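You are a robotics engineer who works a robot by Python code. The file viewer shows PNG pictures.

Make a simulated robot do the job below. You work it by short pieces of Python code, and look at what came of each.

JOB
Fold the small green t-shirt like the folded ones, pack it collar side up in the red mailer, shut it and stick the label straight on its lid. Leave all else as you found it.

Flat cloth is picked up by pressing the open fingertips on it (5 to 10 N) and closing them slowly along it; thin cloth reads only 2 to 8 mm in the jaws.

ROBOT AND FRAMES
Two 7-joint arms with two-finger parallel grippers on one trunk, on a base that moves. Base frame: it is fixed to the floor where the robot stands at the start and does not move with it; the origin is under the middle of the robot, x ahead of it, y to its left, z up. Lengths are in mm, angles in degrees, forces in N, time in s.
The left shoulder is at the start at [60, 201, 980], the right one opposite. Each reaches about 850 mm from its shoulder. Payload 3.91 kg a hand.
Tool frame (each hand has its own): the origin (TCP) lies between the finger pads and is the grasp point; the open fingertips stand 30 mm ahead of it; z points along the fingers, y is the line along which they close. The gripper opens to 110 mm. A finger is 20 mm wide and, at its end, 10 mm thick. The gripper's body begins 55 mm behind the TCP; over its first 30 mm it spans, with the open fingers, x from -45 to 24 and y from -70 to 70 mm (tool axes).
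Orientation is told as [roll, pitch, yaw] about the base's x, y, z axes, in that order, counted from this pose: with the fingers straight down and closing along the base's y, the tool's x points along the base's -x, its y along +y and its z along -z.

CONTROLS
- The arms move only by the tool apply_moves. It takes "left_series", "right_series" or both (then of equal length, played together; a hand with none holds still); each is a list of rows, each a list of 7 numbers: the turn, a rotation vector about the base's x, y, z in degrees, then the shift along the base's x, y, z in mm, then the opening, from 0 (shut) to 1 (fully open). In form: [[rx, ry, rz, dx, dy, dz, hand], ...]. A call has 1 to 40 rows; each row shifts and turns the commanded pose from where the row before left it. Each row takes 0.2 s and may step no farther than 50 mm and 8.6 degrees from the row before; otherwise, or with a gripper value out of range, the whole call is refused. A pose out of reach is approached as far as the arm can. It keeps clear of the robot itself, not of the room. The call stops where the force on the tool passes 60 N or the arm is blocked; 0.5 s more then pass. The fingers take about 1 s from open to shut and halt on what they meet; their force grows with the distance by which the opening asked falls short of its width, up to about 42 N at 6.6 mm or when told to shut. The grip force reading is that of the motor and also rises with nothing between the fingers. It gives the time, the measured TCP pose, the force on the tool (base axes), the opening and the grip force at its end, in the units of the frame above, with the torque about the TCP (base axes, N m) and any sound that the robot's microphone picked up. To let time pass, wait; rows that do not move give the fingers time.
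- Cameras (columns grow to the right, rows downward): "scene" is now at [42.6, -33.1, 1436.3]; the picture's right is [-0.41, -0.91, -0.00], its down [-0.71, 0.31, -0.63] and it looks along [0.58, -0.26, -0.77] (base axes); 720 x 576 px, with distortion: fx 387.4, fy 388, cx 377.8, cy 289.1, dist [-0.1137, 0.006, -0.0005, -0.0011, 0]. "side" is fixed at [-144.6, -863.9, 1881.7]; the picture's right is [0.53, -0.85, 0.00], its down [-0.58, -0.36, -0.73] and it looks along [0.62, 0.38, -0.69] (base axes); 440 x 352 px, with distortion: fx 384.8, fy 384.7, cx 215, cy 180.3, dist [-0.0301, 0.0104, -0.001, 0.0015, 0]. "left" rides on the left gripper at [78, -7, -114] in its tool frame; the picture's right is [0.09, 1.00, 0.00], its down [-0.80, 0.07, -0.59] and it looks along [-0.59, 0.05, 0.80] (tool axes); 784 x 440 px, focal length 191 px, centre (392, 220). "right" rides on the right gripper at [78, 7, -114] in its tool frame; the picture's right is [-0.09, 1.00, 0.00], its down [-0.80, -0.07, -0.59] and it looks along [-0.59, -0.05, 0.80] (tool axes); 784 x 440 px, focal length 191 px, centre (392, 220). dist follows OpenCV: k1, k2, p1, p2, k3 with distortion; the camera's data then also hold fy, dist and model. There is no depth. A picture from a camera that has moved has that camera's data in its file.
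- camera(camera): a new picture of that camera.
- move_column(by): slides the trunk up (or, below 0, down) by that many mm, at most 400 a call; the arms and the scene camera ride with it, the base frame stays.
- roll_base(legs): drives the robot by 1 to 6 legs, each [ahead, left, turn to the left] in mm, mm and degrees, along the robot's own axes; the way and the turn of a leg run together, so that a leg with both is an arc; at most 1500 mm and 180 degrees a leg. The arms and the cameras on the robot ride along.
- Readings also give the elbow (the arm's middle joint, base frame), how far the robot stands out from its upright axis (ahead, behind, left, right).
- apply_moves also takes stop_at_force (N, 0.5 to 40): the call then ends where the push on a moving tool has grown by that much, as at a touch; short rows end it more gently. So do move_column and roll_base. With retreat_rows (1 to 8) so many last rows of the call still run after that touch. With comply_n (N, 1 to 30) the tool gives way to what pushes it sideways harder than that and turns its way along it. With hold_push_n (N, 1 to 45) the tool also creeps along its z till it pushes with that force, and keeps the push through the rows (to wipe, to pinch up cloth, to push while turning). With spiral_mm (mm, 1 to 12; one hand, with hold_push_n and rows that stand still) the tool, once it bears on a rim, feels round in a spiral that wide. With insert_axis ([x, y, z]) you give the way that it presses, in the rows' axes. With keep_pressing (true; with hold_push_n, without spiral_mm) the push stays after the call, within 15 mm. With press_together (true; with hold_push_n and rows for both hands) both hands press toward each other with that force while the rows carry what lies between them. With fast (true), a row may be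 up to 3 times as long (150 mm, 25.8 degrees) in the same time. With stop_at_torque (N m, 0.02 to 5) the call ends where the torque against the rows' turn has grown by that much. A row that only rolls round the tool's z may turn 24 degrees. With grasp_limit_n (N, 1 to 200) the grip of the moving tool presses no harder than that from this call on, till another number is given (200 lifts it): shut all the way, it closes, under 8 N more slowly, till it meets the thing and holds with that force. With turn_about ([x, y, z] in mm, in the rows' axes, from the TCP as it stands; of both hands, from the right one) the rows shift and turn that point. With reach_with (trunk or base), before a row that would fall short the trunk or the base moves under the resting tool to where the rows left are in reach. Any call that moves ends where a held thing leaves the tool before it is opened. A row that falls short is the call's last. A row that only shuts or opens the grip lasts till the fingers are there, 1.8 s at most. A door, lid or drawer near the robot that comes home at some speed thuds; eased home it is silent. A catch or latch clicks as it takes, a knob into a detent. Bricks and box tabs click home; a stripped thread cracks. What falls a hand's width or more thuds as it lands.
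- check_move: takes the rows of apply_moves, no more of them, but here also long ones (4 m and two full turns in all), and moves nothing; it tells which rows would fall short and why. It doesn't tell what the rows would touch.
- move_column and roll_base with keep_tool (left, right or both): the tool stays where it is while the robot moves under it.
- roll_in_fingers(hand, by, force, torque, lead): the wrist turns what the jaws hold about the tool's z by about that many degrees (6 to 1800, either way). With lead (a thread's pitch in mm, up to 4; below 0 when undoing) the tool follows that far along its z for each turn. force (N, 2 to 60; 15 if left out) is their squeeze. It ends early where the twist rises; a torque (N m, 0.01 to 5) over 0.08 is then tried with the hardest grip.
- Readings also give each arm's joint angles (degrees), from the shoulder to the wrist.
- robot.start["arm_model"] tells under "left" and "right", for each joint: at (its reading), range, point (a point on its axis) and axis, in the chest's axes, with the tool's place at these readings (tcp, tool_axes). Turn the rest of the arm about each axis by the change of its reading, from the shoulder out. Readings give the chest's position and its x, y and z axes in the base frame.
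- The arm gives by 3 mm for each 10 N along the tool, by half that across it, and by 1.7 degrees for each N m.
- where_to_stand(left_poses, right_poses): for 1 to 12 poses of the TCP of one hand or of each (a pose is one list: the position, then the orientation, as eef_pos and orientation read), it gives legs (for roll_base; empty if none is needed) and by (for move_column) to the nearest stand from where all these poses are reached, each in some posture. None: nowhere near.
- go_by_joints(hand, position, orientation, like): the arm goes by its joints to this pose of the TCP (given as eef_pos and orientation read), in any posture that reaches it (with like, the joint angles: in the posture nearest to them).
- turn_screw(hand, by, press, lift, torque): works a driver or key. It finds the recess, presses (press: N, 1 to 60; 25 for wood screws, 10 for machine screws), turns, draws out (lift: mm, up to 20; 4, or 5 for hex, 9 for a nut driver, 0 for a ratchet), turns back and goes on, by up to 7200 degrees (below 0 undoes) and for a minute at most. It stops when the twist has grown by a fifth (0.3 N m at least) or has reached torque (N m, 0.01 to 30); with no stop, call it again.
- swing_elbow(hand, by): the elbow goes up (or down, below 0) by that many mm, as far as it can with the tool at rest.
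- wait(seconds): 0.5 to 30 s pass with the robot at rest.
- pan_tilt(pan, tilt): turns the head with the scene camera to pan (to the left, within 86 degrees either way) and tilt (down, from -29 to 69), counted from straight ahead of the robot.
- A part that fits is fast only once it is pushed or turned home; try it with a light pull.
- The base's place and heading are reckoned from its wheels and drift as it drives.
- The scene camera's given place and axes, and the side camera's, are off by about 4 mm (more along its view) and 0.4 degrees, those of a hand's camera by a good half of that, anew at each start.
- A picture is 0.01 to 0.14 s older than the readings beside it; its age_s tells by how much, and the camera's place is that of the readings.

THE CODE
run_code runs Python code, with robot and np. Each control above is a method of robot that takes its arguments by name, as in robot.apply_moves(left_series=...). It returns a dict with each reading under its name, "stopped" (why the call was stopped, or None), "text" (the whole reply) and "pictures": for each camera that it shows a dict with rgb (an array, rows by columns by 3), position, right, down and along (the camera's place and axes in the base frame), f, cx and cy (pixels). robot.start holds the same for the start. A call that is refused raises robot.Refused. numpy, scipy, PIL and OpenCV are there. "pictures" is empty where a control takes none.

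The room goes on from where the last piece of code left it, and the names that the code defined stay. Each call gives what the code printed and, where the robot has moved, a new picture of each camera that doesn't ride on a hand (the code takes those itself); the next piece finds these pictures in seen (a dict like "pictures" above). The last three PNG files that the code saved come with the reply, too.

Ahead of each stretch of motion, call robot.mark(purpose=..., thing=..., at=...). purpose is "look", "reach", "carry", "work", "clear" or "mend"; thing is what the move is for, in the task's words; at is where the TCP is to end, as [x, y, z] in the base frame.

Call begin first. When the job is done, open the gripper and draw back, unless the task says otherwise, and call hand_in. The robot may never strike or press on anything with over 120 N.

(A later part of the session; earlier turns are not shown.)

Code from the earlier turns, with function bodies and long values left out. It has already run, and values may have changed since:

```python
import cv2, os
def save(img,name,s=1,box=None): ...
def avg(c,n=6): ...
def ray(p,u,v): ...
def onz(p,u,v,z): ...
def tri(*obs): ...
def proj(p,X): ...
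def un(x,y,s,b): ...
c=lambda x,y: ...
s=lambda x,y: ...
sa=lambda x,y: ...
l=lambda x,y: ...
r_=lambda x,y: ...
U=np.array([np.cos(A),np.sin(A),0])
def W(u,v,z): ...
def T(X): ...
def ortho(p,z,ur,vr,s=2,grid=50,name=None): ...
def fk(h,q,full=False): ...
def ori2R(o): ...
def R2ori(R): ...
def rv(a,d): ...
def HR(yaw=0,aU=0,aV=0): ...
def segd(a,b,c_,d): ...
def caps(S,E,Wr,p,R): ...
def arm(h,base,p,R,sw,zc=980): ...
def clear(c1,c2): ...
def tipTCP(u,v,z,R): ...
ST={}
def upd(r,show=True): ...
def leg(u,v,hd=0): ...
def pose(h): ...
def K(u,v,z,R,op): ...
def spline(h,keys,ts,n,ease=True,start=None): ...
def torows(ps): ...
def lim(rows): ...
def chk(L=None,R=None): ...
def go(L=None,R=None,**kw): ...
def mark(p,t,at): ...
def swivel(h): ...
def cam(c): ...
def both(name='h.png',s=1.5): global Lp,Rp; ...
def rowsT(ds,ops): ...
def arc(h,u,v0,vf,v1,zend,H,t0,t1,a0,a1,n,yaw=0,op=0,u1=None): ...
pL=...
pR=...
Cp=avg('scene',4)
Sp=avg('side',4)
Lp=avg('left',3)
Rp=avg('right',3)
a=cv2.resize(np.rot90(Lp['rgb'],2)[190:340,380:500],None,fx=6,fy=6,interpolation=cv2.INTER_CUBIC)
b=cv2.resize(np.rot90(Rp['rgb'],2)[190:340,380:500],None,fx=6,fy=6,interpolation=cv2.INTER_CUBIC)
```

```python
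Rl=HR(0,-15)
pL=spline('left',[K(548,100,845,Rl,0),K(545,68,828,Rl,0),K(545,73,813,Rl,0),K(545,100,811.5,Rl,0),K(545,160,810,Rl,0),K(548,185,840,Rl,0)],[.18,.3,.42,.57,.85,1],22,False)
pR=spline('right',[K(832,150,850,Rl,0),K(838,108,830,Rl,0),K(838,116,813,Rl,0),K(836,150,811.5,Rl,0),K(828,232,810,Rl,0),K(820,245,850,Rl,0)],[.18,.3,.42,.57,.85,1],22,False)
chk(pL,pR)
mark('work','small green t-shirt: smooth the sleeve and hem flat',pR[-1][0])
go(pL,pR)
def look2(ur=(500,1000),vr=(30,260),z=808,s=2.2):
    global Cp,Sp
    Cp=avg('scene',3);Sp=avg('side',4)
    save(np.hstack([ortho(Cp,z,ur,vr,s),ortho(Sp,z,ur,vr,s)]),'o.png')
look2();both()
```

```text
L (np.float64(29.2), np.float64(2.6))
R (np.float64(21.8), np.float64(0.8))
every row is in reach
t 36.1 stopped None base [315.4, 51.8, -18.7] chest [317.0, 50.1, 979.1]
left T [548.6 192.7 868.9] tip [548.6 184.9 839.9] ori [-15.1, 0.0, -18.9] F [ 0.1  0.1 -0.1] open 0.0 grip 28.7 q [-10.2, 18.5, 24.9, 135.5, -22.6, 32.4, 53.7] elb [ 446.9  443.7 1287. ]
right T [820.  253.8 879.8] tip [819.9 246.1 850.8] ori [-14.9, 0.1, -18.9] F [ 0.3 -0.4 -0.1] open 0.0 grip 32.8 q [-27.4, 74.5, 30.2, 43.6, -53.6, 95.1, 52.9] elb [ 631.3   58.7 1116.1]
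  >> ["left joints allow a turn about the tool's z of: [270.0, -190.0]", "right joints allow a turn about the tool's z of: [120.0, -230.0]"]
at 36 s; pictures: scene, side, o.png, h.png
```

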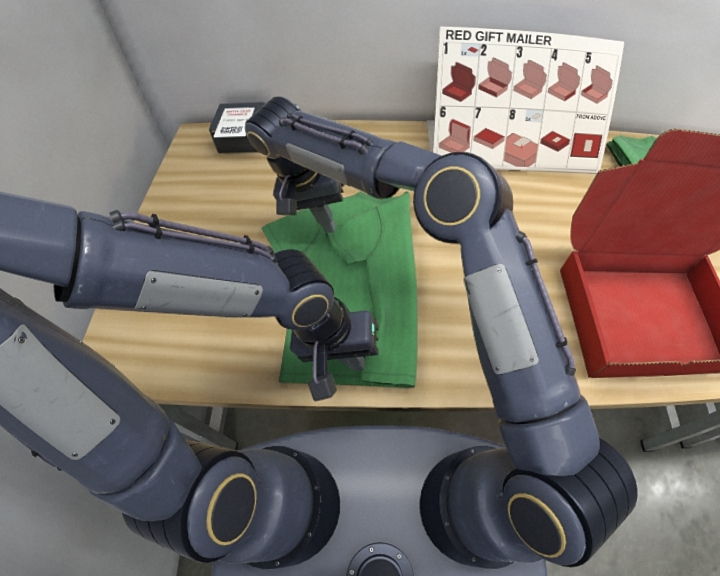

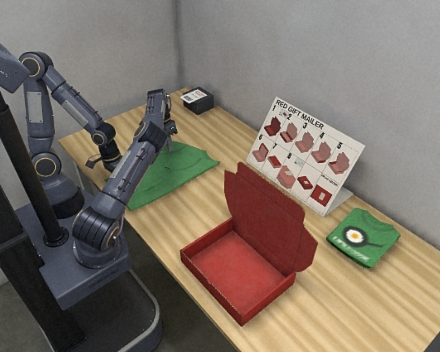

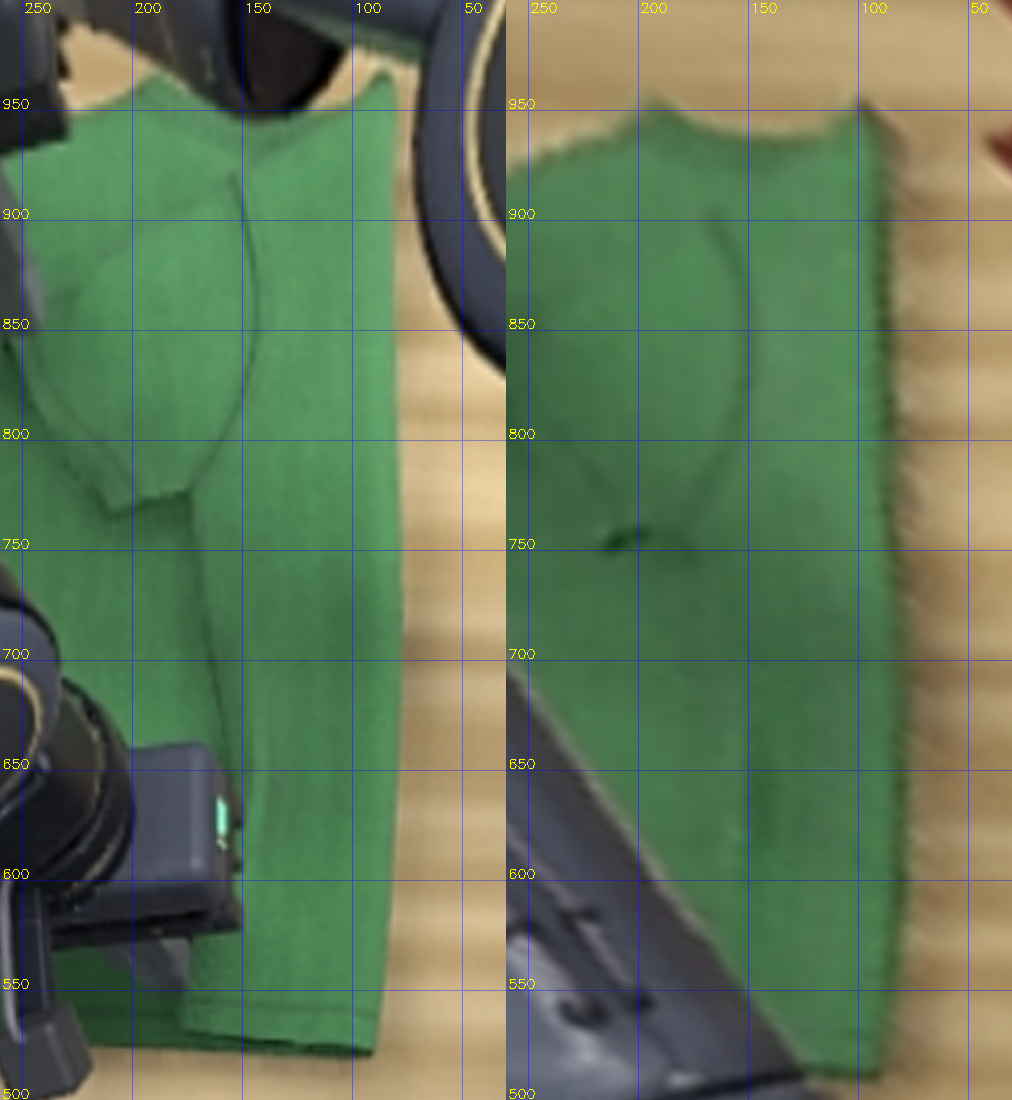

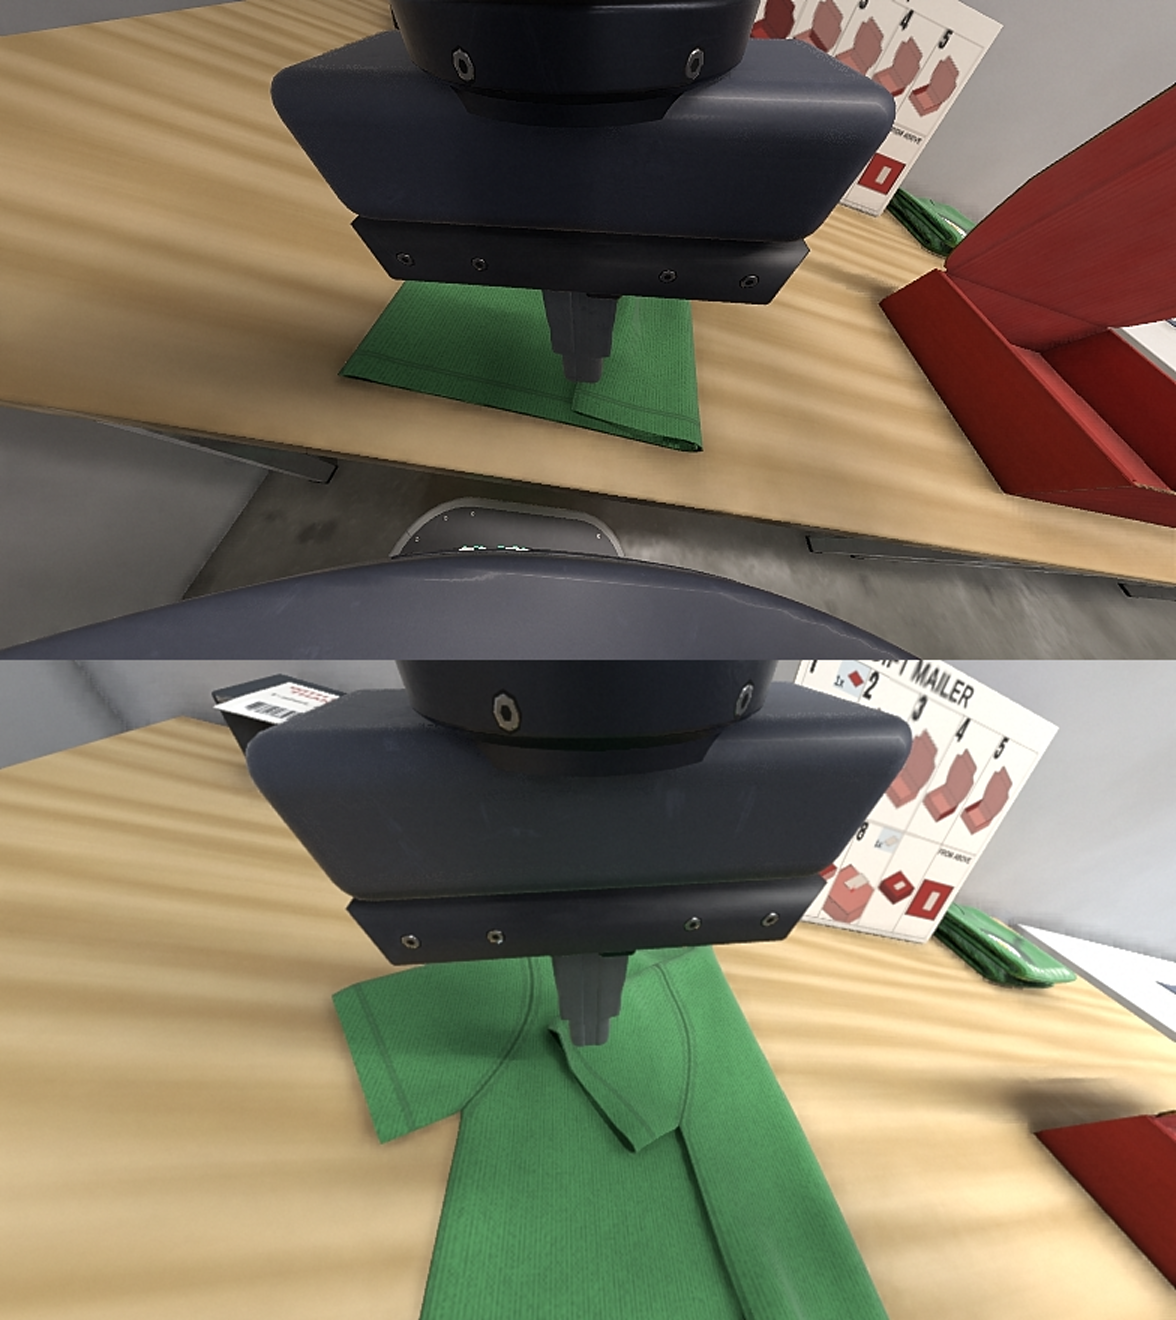

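```python
Lp=avg('left',3);Rp=avg('right',3)
save(np.hstack([ortho(Cp,804,(500,1000),(40,420),1.8),ortho(Sp,804,(500,1000),(40,420),1.8)]),'o.png')
a=ortho(Lp,804,(500,640),(60,340),4,grid=20);b=ortho(Rp,804,(730,900),(60,420),4*280/360,grid=20);save(np.vstack([b[:,:1120],a]),'p.png')
```

```text
at 36 s; pictures: o.png, p.png
```

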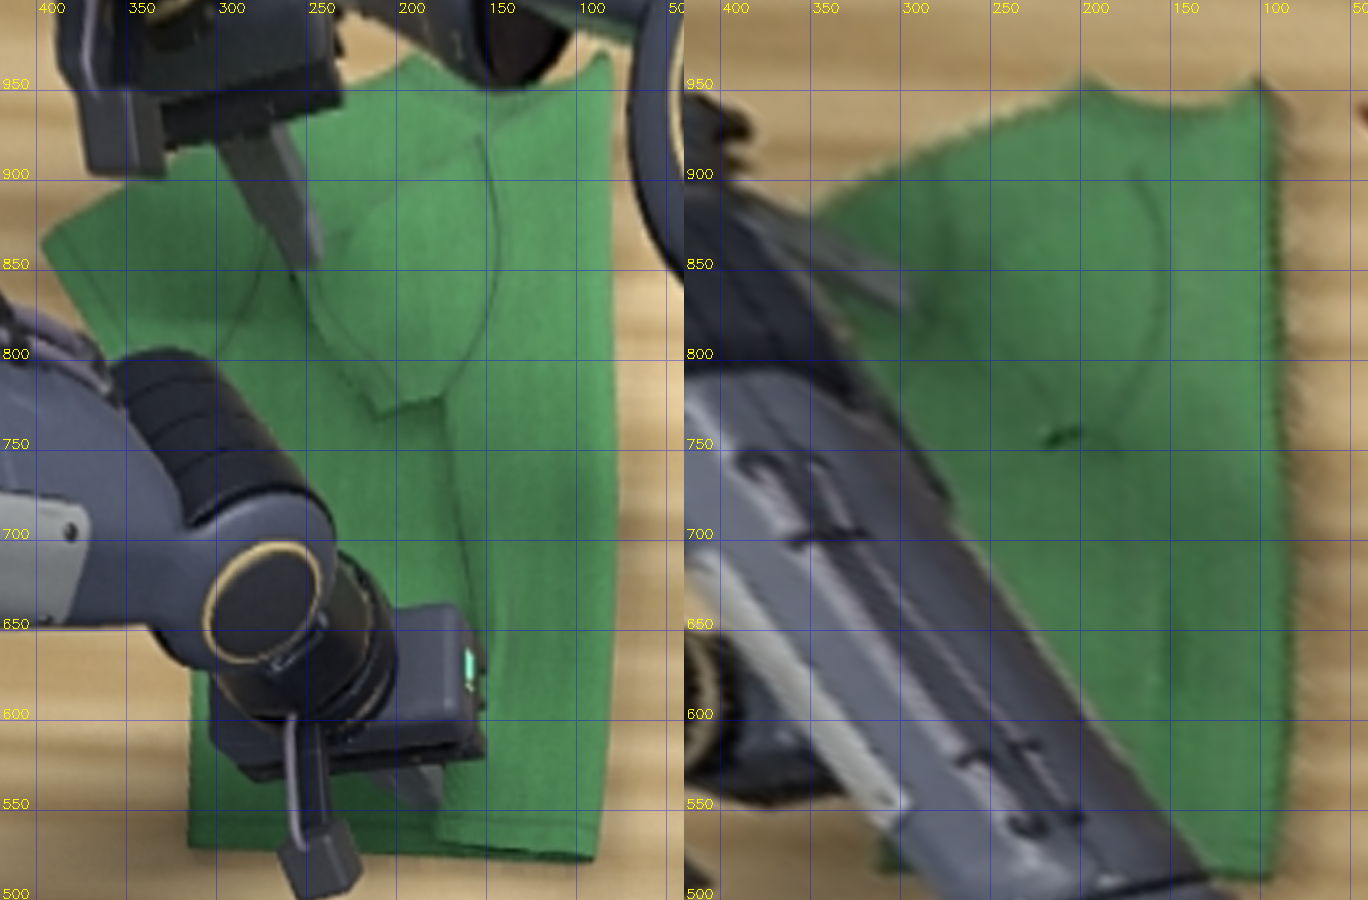

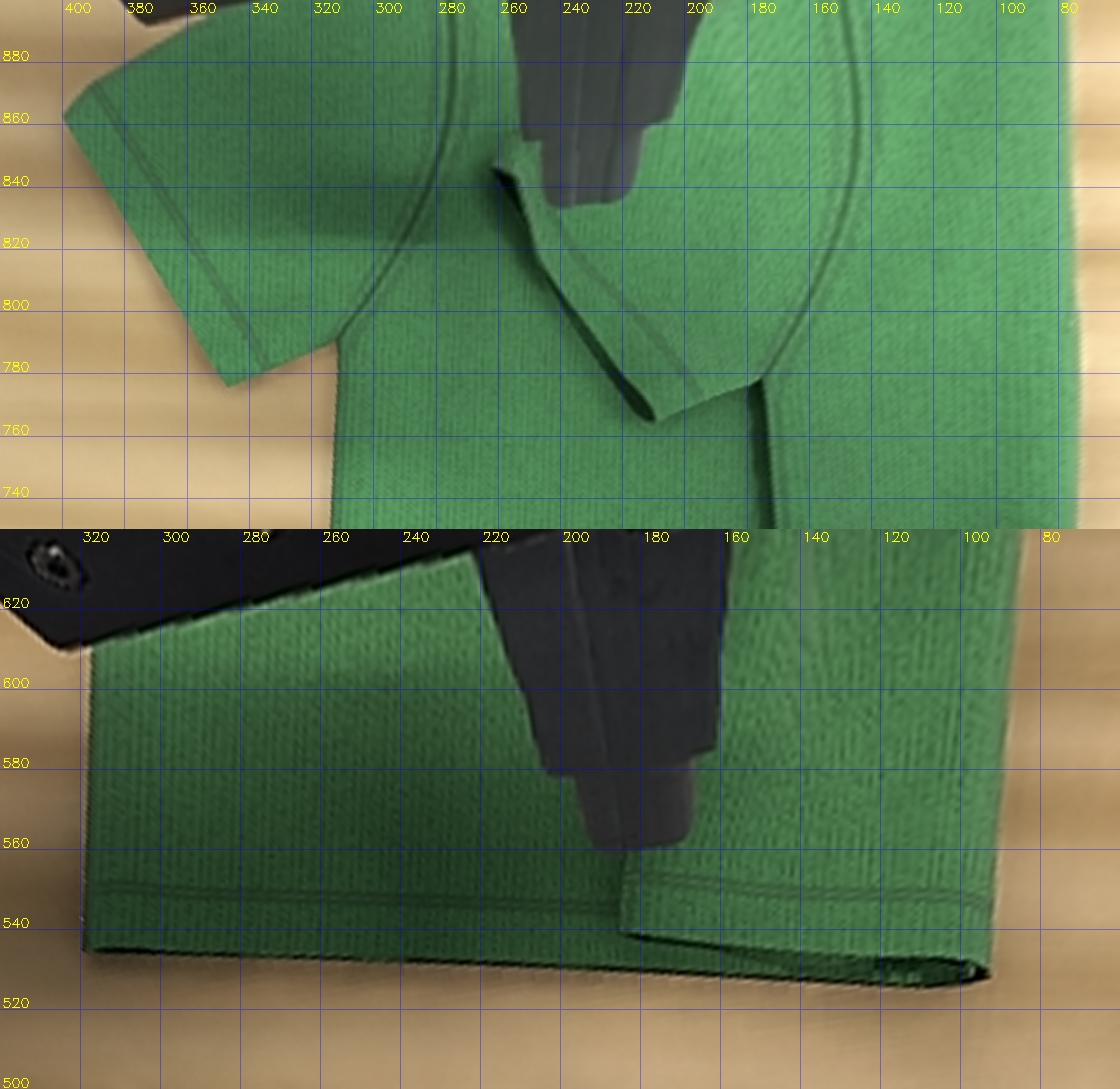

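```python
Rl=HR(0,-20);Rr=HR(0,-5)
pL=spline('left',[K(562,156,818,Rl,0)],[1],6)
pR=spline('right',[K(845,200,840,HR(0,-10),0),K(860,172,816,Rr,0)],[.55,1],6)
dL=spline('left',[K(562,100,808,Rl,0)],[1],3,False,pL[-1]);dR=spline('right',[K(860,122,806,Rr,0)],[1],3,False,pR[-1])
chk(pL+dL[1:],pR+dR[1:])
mark('mend','small green t-shirt: roll the right fold back outward',dR[-1][0])
go(pL,pR)
r=upd(robot.apply_moves(left_series=rowsT([(0,0,0)]*6,[0]*6),right_series=rowsT([(0,0,0)]*6,[0]*6),hold_push_n=1.5))
both()
```

```text
L (np.float64(19.0), np.float64(1.1))
R (np.float64(22.6), np.float64(2.4))
every row is in reach
t 37.7 stopped None base [315.4, 51.8, -18.7] chest [317.1, 49.6, 978.9]
left T [561.8 165.5 846.4] tip [561.8 155.5 818.1] ori [-19.6, 0.0, -19.2] F [-0.4  0.3  0.3] open 0.0 grip 29.5 q [-10.1, 26.5, 24.0, 133.9, -27.3, 24.3, 56.7] elb [ 489.4  430.8 1272. ]
right T [859.3 173.8 845. ] tip [859.3 171.  815.1] ori [-5.4, 0.0, -19.3] F [-0.2  0.   0.2] open 0.0 grip 32.5 q [-12.0, 68.9, 33.0, 55.7, -53.4, 81.9, 48.2] elb [ 650.5  -30.9 1116. ]
  >> ["left joints allow a turn about the tool's z of: [270.0, -210.0]", "right joints allow a turn about the tool's z of: [130.0, -220.0]"]
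t 39.3 stopped None base [315.4, 51.8, -18.7] chest [317.1, 49.6, 978.9]
left T [561.7 165.3 844.2] tip [561.6 155.2 815.9] ori [-19.6, 0.0, -19.3] F [-0.3  0.2 -0.1] open 0.0 grip 29.2 q [-10.4, 26.9, 23.5, 134.0, -27.7, 23.8, 57.0] elb [ 491.   429.2 1272. ]
right T [860.  173.2 842.2] tip [859.9 170.3 812.3] ori [-5.5, 0.0, -19.3] F [0.1 0.3 0.4] open 0.0 grip 32.9 q [-11.9, 69.1, 32.9, 55.7, -53.5, 81.6, 48.2] elb [ 650.5  -30.9 1115. ]
  >> ["left joints allow a turn about the tool's z of: [270.0, -210.0]", "right joints allow a turn about the tool's z of: [130.0, -220.0]"]
at 39 s; pictures: scene, side, h.png
```

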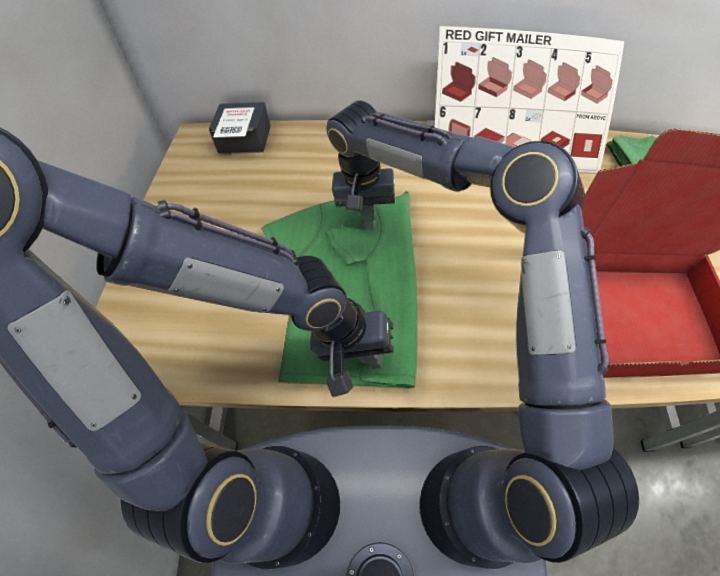

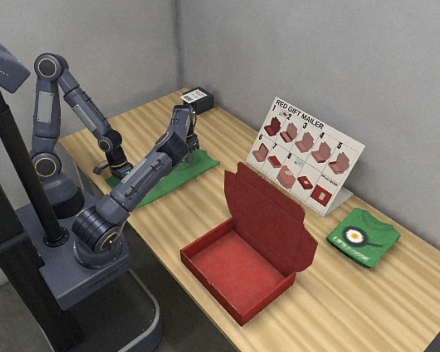

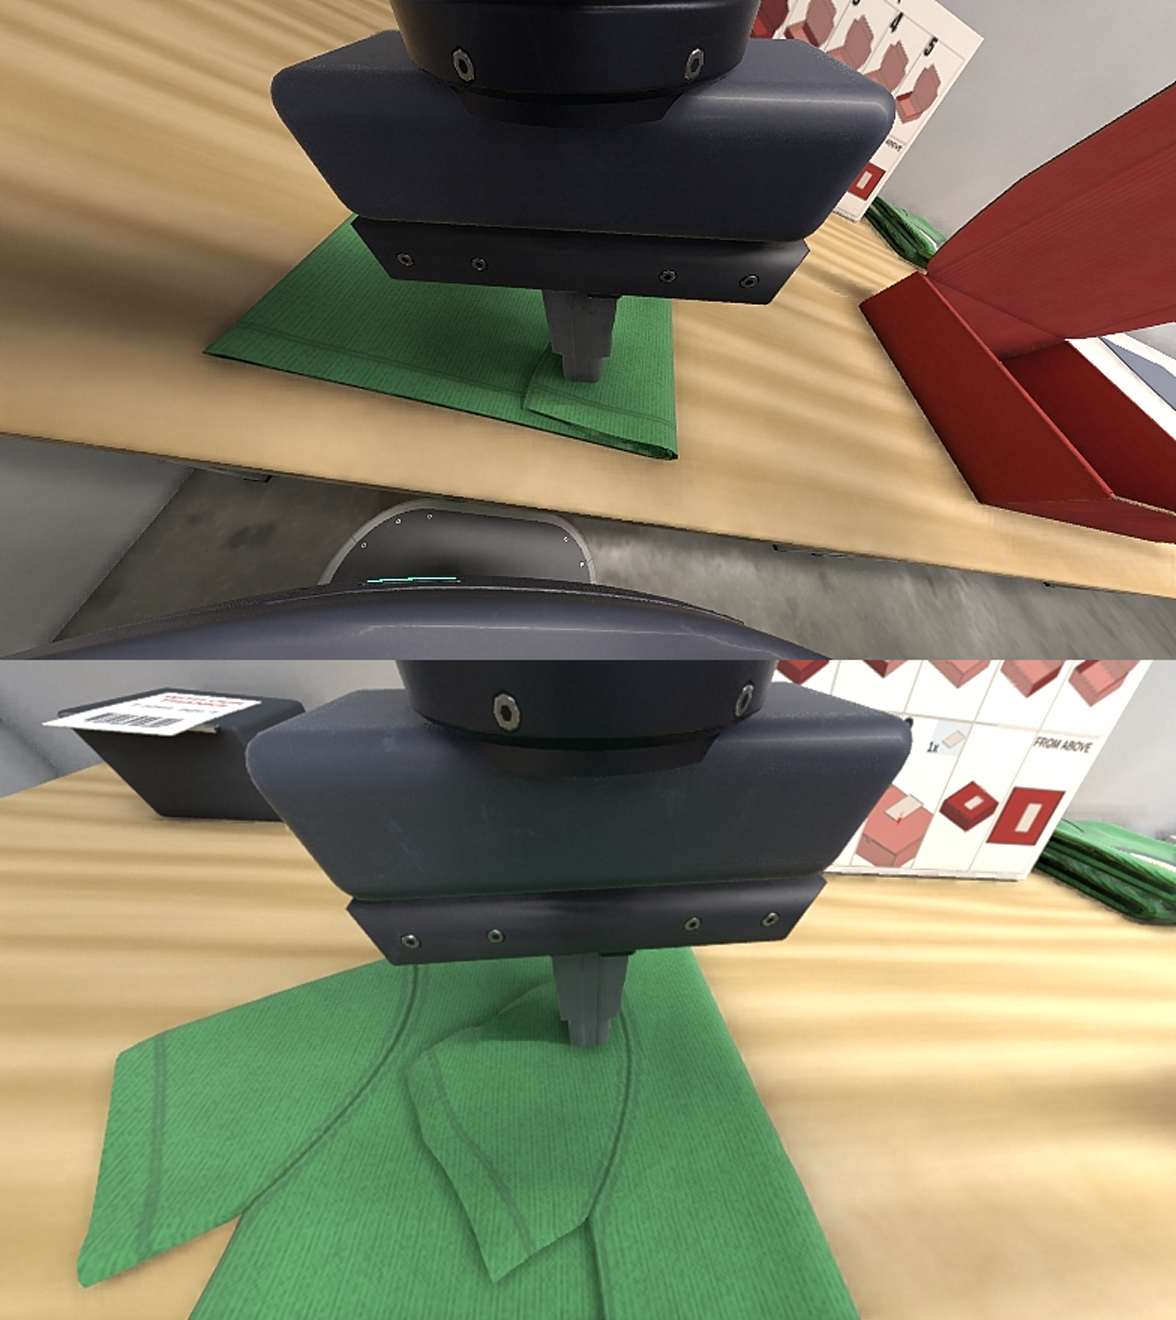

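```python
dl=[(0,0,-3),(0,0,-3),(0,0,-.8),(0,0,0)];dr=[(0,0,-3),(0,0,-2.5),(0,0,-.8),(0,0,0)]
r=upd(robot.apply_moves(left_series=rowsT(dl,[0]*4),right_series=rowsT(dr,[0]*4)))
if max(ST['left_ft_force'][2],ST['right_ft_force'][2])<4:
    dl=[(0,-3,0)]+[(0,-5,0)]*4+[(0,-2,0)]
    r=upd(robot.apply_moves(left_series=rowsT(dl,[0]*6),right_series=rowsT(dl,[0]*6)))
look2(vr=(30,330),z=804,s=2);both()
```

```text
t 40.7 stopped None base [315.4, 51.8, -18.7] chest [317.0, 49.7, 978.9]
left T [562.2 164.9 837.4] tip [562.2 154.9 809.1] ori [-19.6, 0.0, -19.3] F [-0.3  0.1  0.4] open 0.0 grip 29.4 q [-11.4, 28.1, 21.9, 134.2, -29.0, 22.2, 57.7] elb [ 497.1  423.9 1270. ]
right T [859.9 173.3 835.5] tip [859.9 170.4 805.6] ori [-5.5, 0.0, -19.3] F [0.3 0.2 0.6] open 0.0 grip 32.3 q [-11.7, 69.6, 32.6, 56.0, -53.6, 80.8, 48.4] elb [ 651.4  -30.6 1112. ]
  >> ["left joints allow a turn about the tool's z of: [270.0, -210.0]", "right joints allow a turn about the tool's z of: [130.0, -220.0]"]
t 42.4 stopped None base [315.4, 51.8, -18.7] chest [317.0, 49.5, 978.9]
left T [562.1 139.6 837.5] tip [562.  129.6 809.2] ori [-19.5, 0.0, -19.3] F [-0.2  0.3  0.2] open 0.0 grip 29.3 q [-17.5, 30.8, 20.1, 131.7, -29.5, 21.9, 62.3] elb [ 506.4  402.8 1270. ]
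right T [859.7 148.1 835.8] tip [859.7 145.2 805.9] ori [-5.4, 0.0, -19.4] F [0.2 0.3 0.5] open 0.0 grip 32.6 q [-8.9, 67.0, 32.2, 59.8, -53.4, 79.3, 47.6] elb [ 649.1  -51.5 1120. ]
  >> ["left joints allow a turn about the tool's z of: [270.0, -200.0]", "right joints allow a turn about the tool's z of: [170.0, -220.0]"]
at 42 s; pictures: scene, side, o.png, h.png
```

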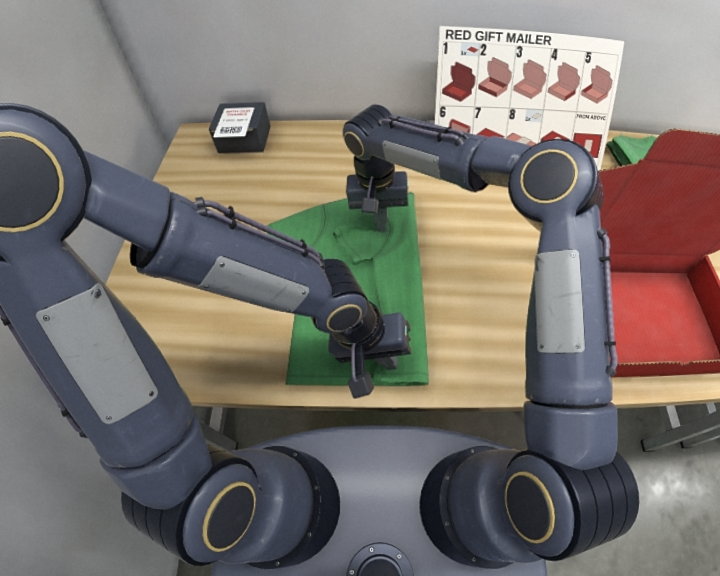

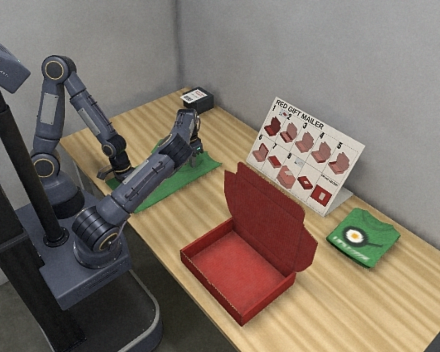

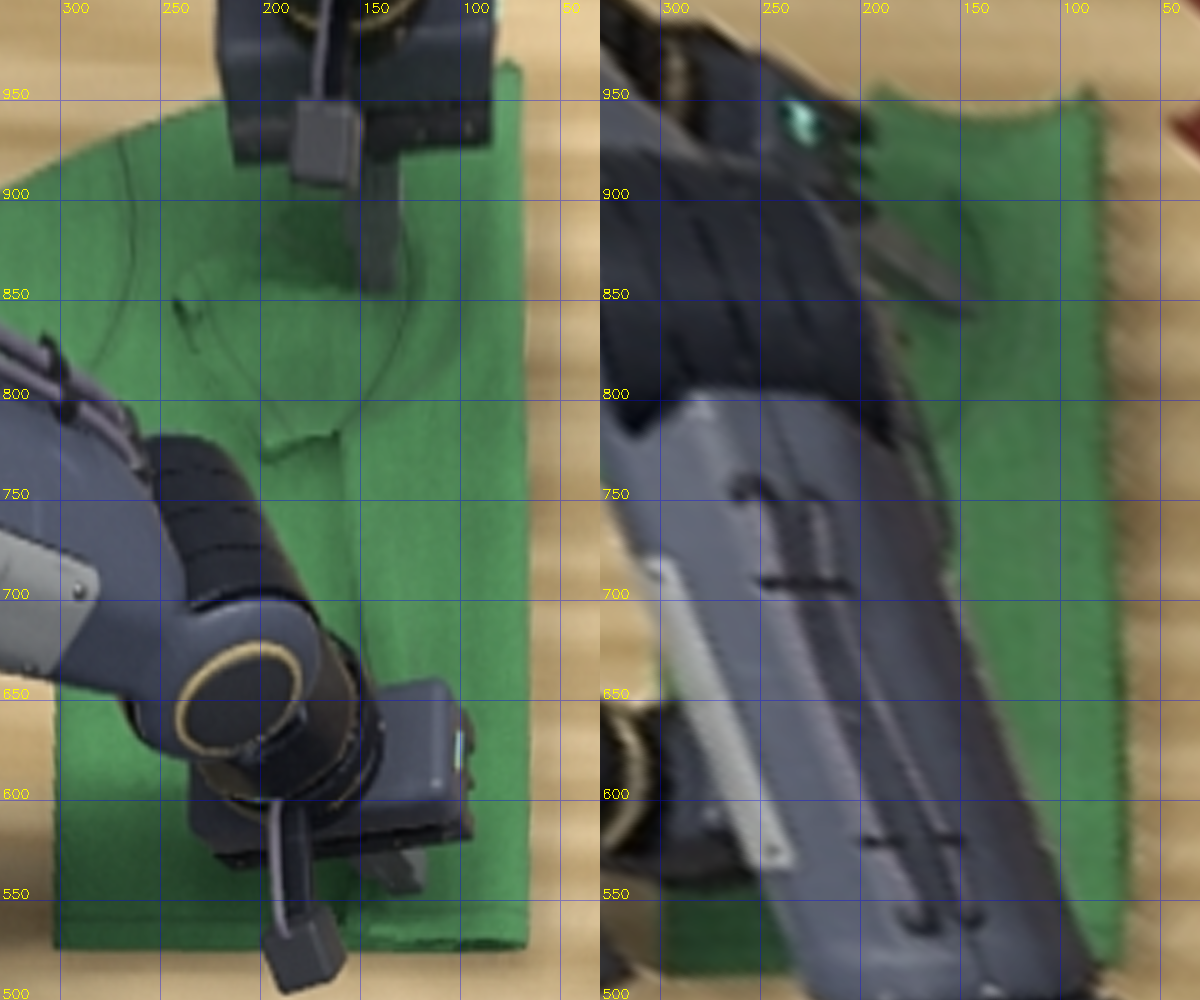

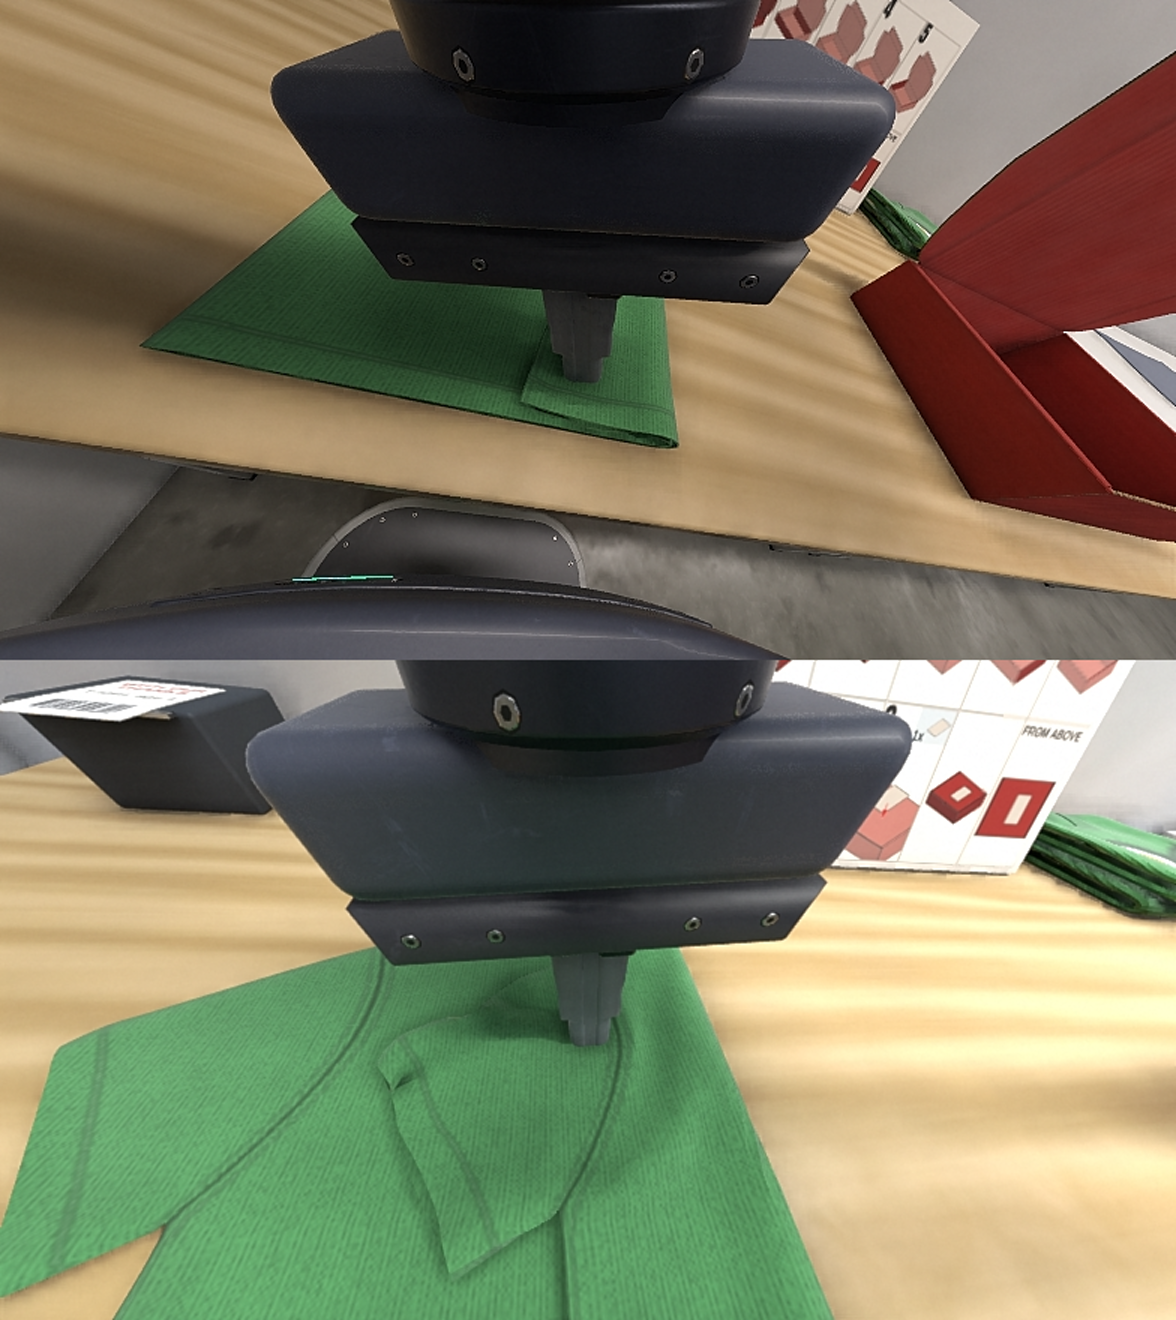

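```python
def pinpose(u,vpin,zpin,op,dz=3.0):
    t=np.arcsin(dz/(op+10));a=op/2+10
    return K(u,vpin-a*np.cos(t),zpin+a*np.sin(t),HR(0,-np.degrees(t)),op)
pL=spline('left',[K(563,134,820,HR(0,-15),8),pinpose(566,190,818,40),pinpose(566,190,804.5,40)],[.3,.7,1],9)
pR=spline('right',[K(866,146,818,HR(0,-5),10),pinpose(921,183,816,46),pinpose(921,183,803.5,46)],[.25,.72,1],9)
eL=spline('left',[pinpose(566,190,802,84)],[1],2,False,pL[-1]);eR=spline('right',[pinpose(921,183,801,104)],[1],2,False,pR[-1])
r=chk(pL+eL[1:],pR+eR[1:])
if 'every row' in r['text']:
    mark('mend','small green t-shirt: roll the right fold back outward',eR[-1][0])
    go(pL,pR)
    r=upd(robot.apply_moves(left_series=rowsT([(0,0,0)]*5,[40]*5),right_series=rowsT([(0,0,0)]*5,[46]*5),hold_push_n=4))
    print(r['left_ft_torque'],r['right_ft_torque'],np.array(r['left_ft_torque'])@U,np.array(r['right_ft_torque'])@U)
    both()
```

```text
L (np.float64(11.5), np.float64(4.3))
R (np.float64(23.5), np.float64(0.8))
every row is in reach
t 44.5 stopped None base [315.4, 51.8, -18.7] chest [317.2, 49.4, 978.9]
left T [565.5 162.7 835.9] tip [565.6 160.6 806. ] ori [-3.9, -0.1, -19.0] F [-0.1  0.1  0.3] open 40.0 grip 0.1 q [-28.0, 32.0, 14.0, 127.4, -34.0, 37.1, 70.7] elb [ 499.5  370.8 1277. ]
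right T [921.4 152.1 834.9] tip [921.5 150.5 804.9] ori [-2.9, -0.2, -18.8] F [-0.  -0.2  0.3] open 46.2 grip 0.1 q [-12.0, 76.4, 31.5, 36.2, -52.0, 84.8, 34.8] elb [ 663.6  -13.7 1077. ]
  >> ["left joints allow a turn about the tool's z of: [270.0, -170.0]", "right joints allow a turn about the tool's z of: [140.0, -210.0]"]
t 45.8 stopped None base [315.4, 51.8, -18.7] chest [316.7, 49.5, 979.0]
left T [565.8 162.2 834.3] tip [565.9 160.2 804.4] ori [-3.8, -0.1, -18.9] F [-1.2  0.3  3.9] open 40.0 grip 0.0 q [-28.2, 32.5, 13.8, 127.2, -34.2, 36.9, 70.9] elb [ 501.1  369.3 1276. ]
right T [920.7 151.8 833. ] tip [920.9 150.4 803. ] ori [-2.8, -0.3, -18.9] F [-0.2 -0.5  3.9] open 46.2 grip 0.1 q [-11.8, 76.4, 31.4, 36.7, -51.9, 84.3, 34.9] elb [ 663.  -15. 1077.]
  >> ["left joints allow a turn about the tool's z of: [270.0, -170.0]", "right joints allow a turn about the tool's z of: [140.0, -210.0]"]
[0.08, -0.02, 0.03] [0.04, 0.02, 0.01] 0.08215284913708848 0.03130937993482954
at 46 s; pictures: scene, side, h.png
```

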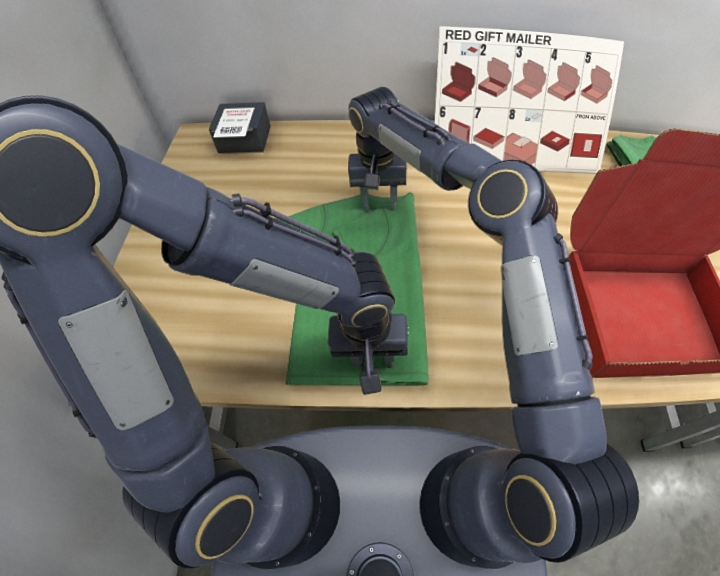

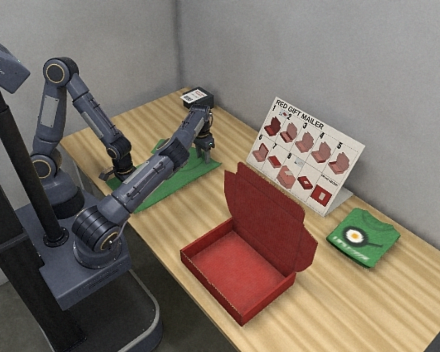

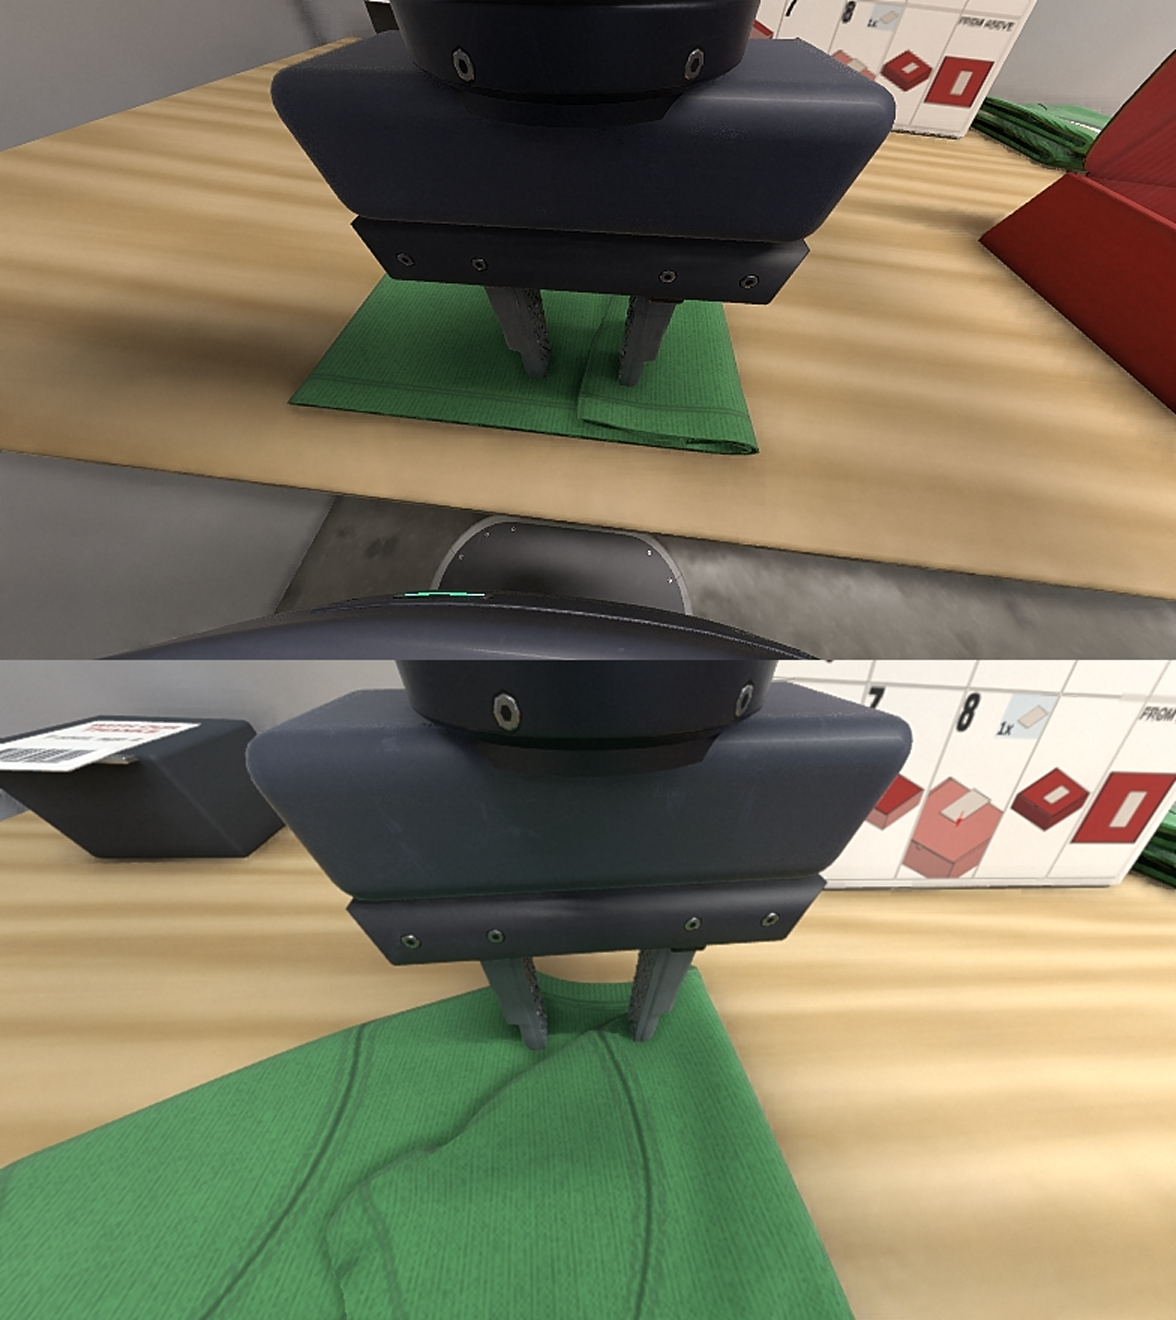

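```python
n=10
oL=np.linspace(40,78,n+1);oR=np.linspace(46,100,n+1)
def spread(o,u):
    ps=[pinpose(u,190,802,x) for x in o];ps=[ps[0],ps[0]]+ps[1:]
    return [(p[0],p[1],x) for p,x in zip(ps,[o[0]]+list(o[1:])+[o[-1]])]
go(spread(oL,566),spread(oR,921))
look2(vr=(20,320),z=804,s=2);both()
```

```text
t 48.8 stopped None base [315.4, 51.8, -18.7] chest [316.8, 49.4, 978.9]
left T [566.2 142.7 834.4] tip [566.2 141.6 804.4] ori [-2.2, -0.1, -18.9] F [-0.2  1.1  2.6] open 77.6 grip 0.7 q [-31.8, 35.3, 13.7, 124.0, -33.9, 39.4, 73.6] elb [ 507.   349.1 1274. ]
right T [920.6 124.6 832.9] tip [920.6 124.  802.9] ori [-1.2, -0.1, -19.0] F [0.4 1.3 3.5] open 100.2 grip 0.1 q [-7.7, 73.1, 31.7, 42.1, -50.9, 81.9, 34.2] elb [ 662.3  -43.8 1086. ]
  >> ["left joints allow a turn about the tool's z of: [280.0, -170.0]", "right joints allow a turn about the tool's z of: [150.0, -210.0]"]
at 49 s; pictures: scene, side, o.png, h.png
```

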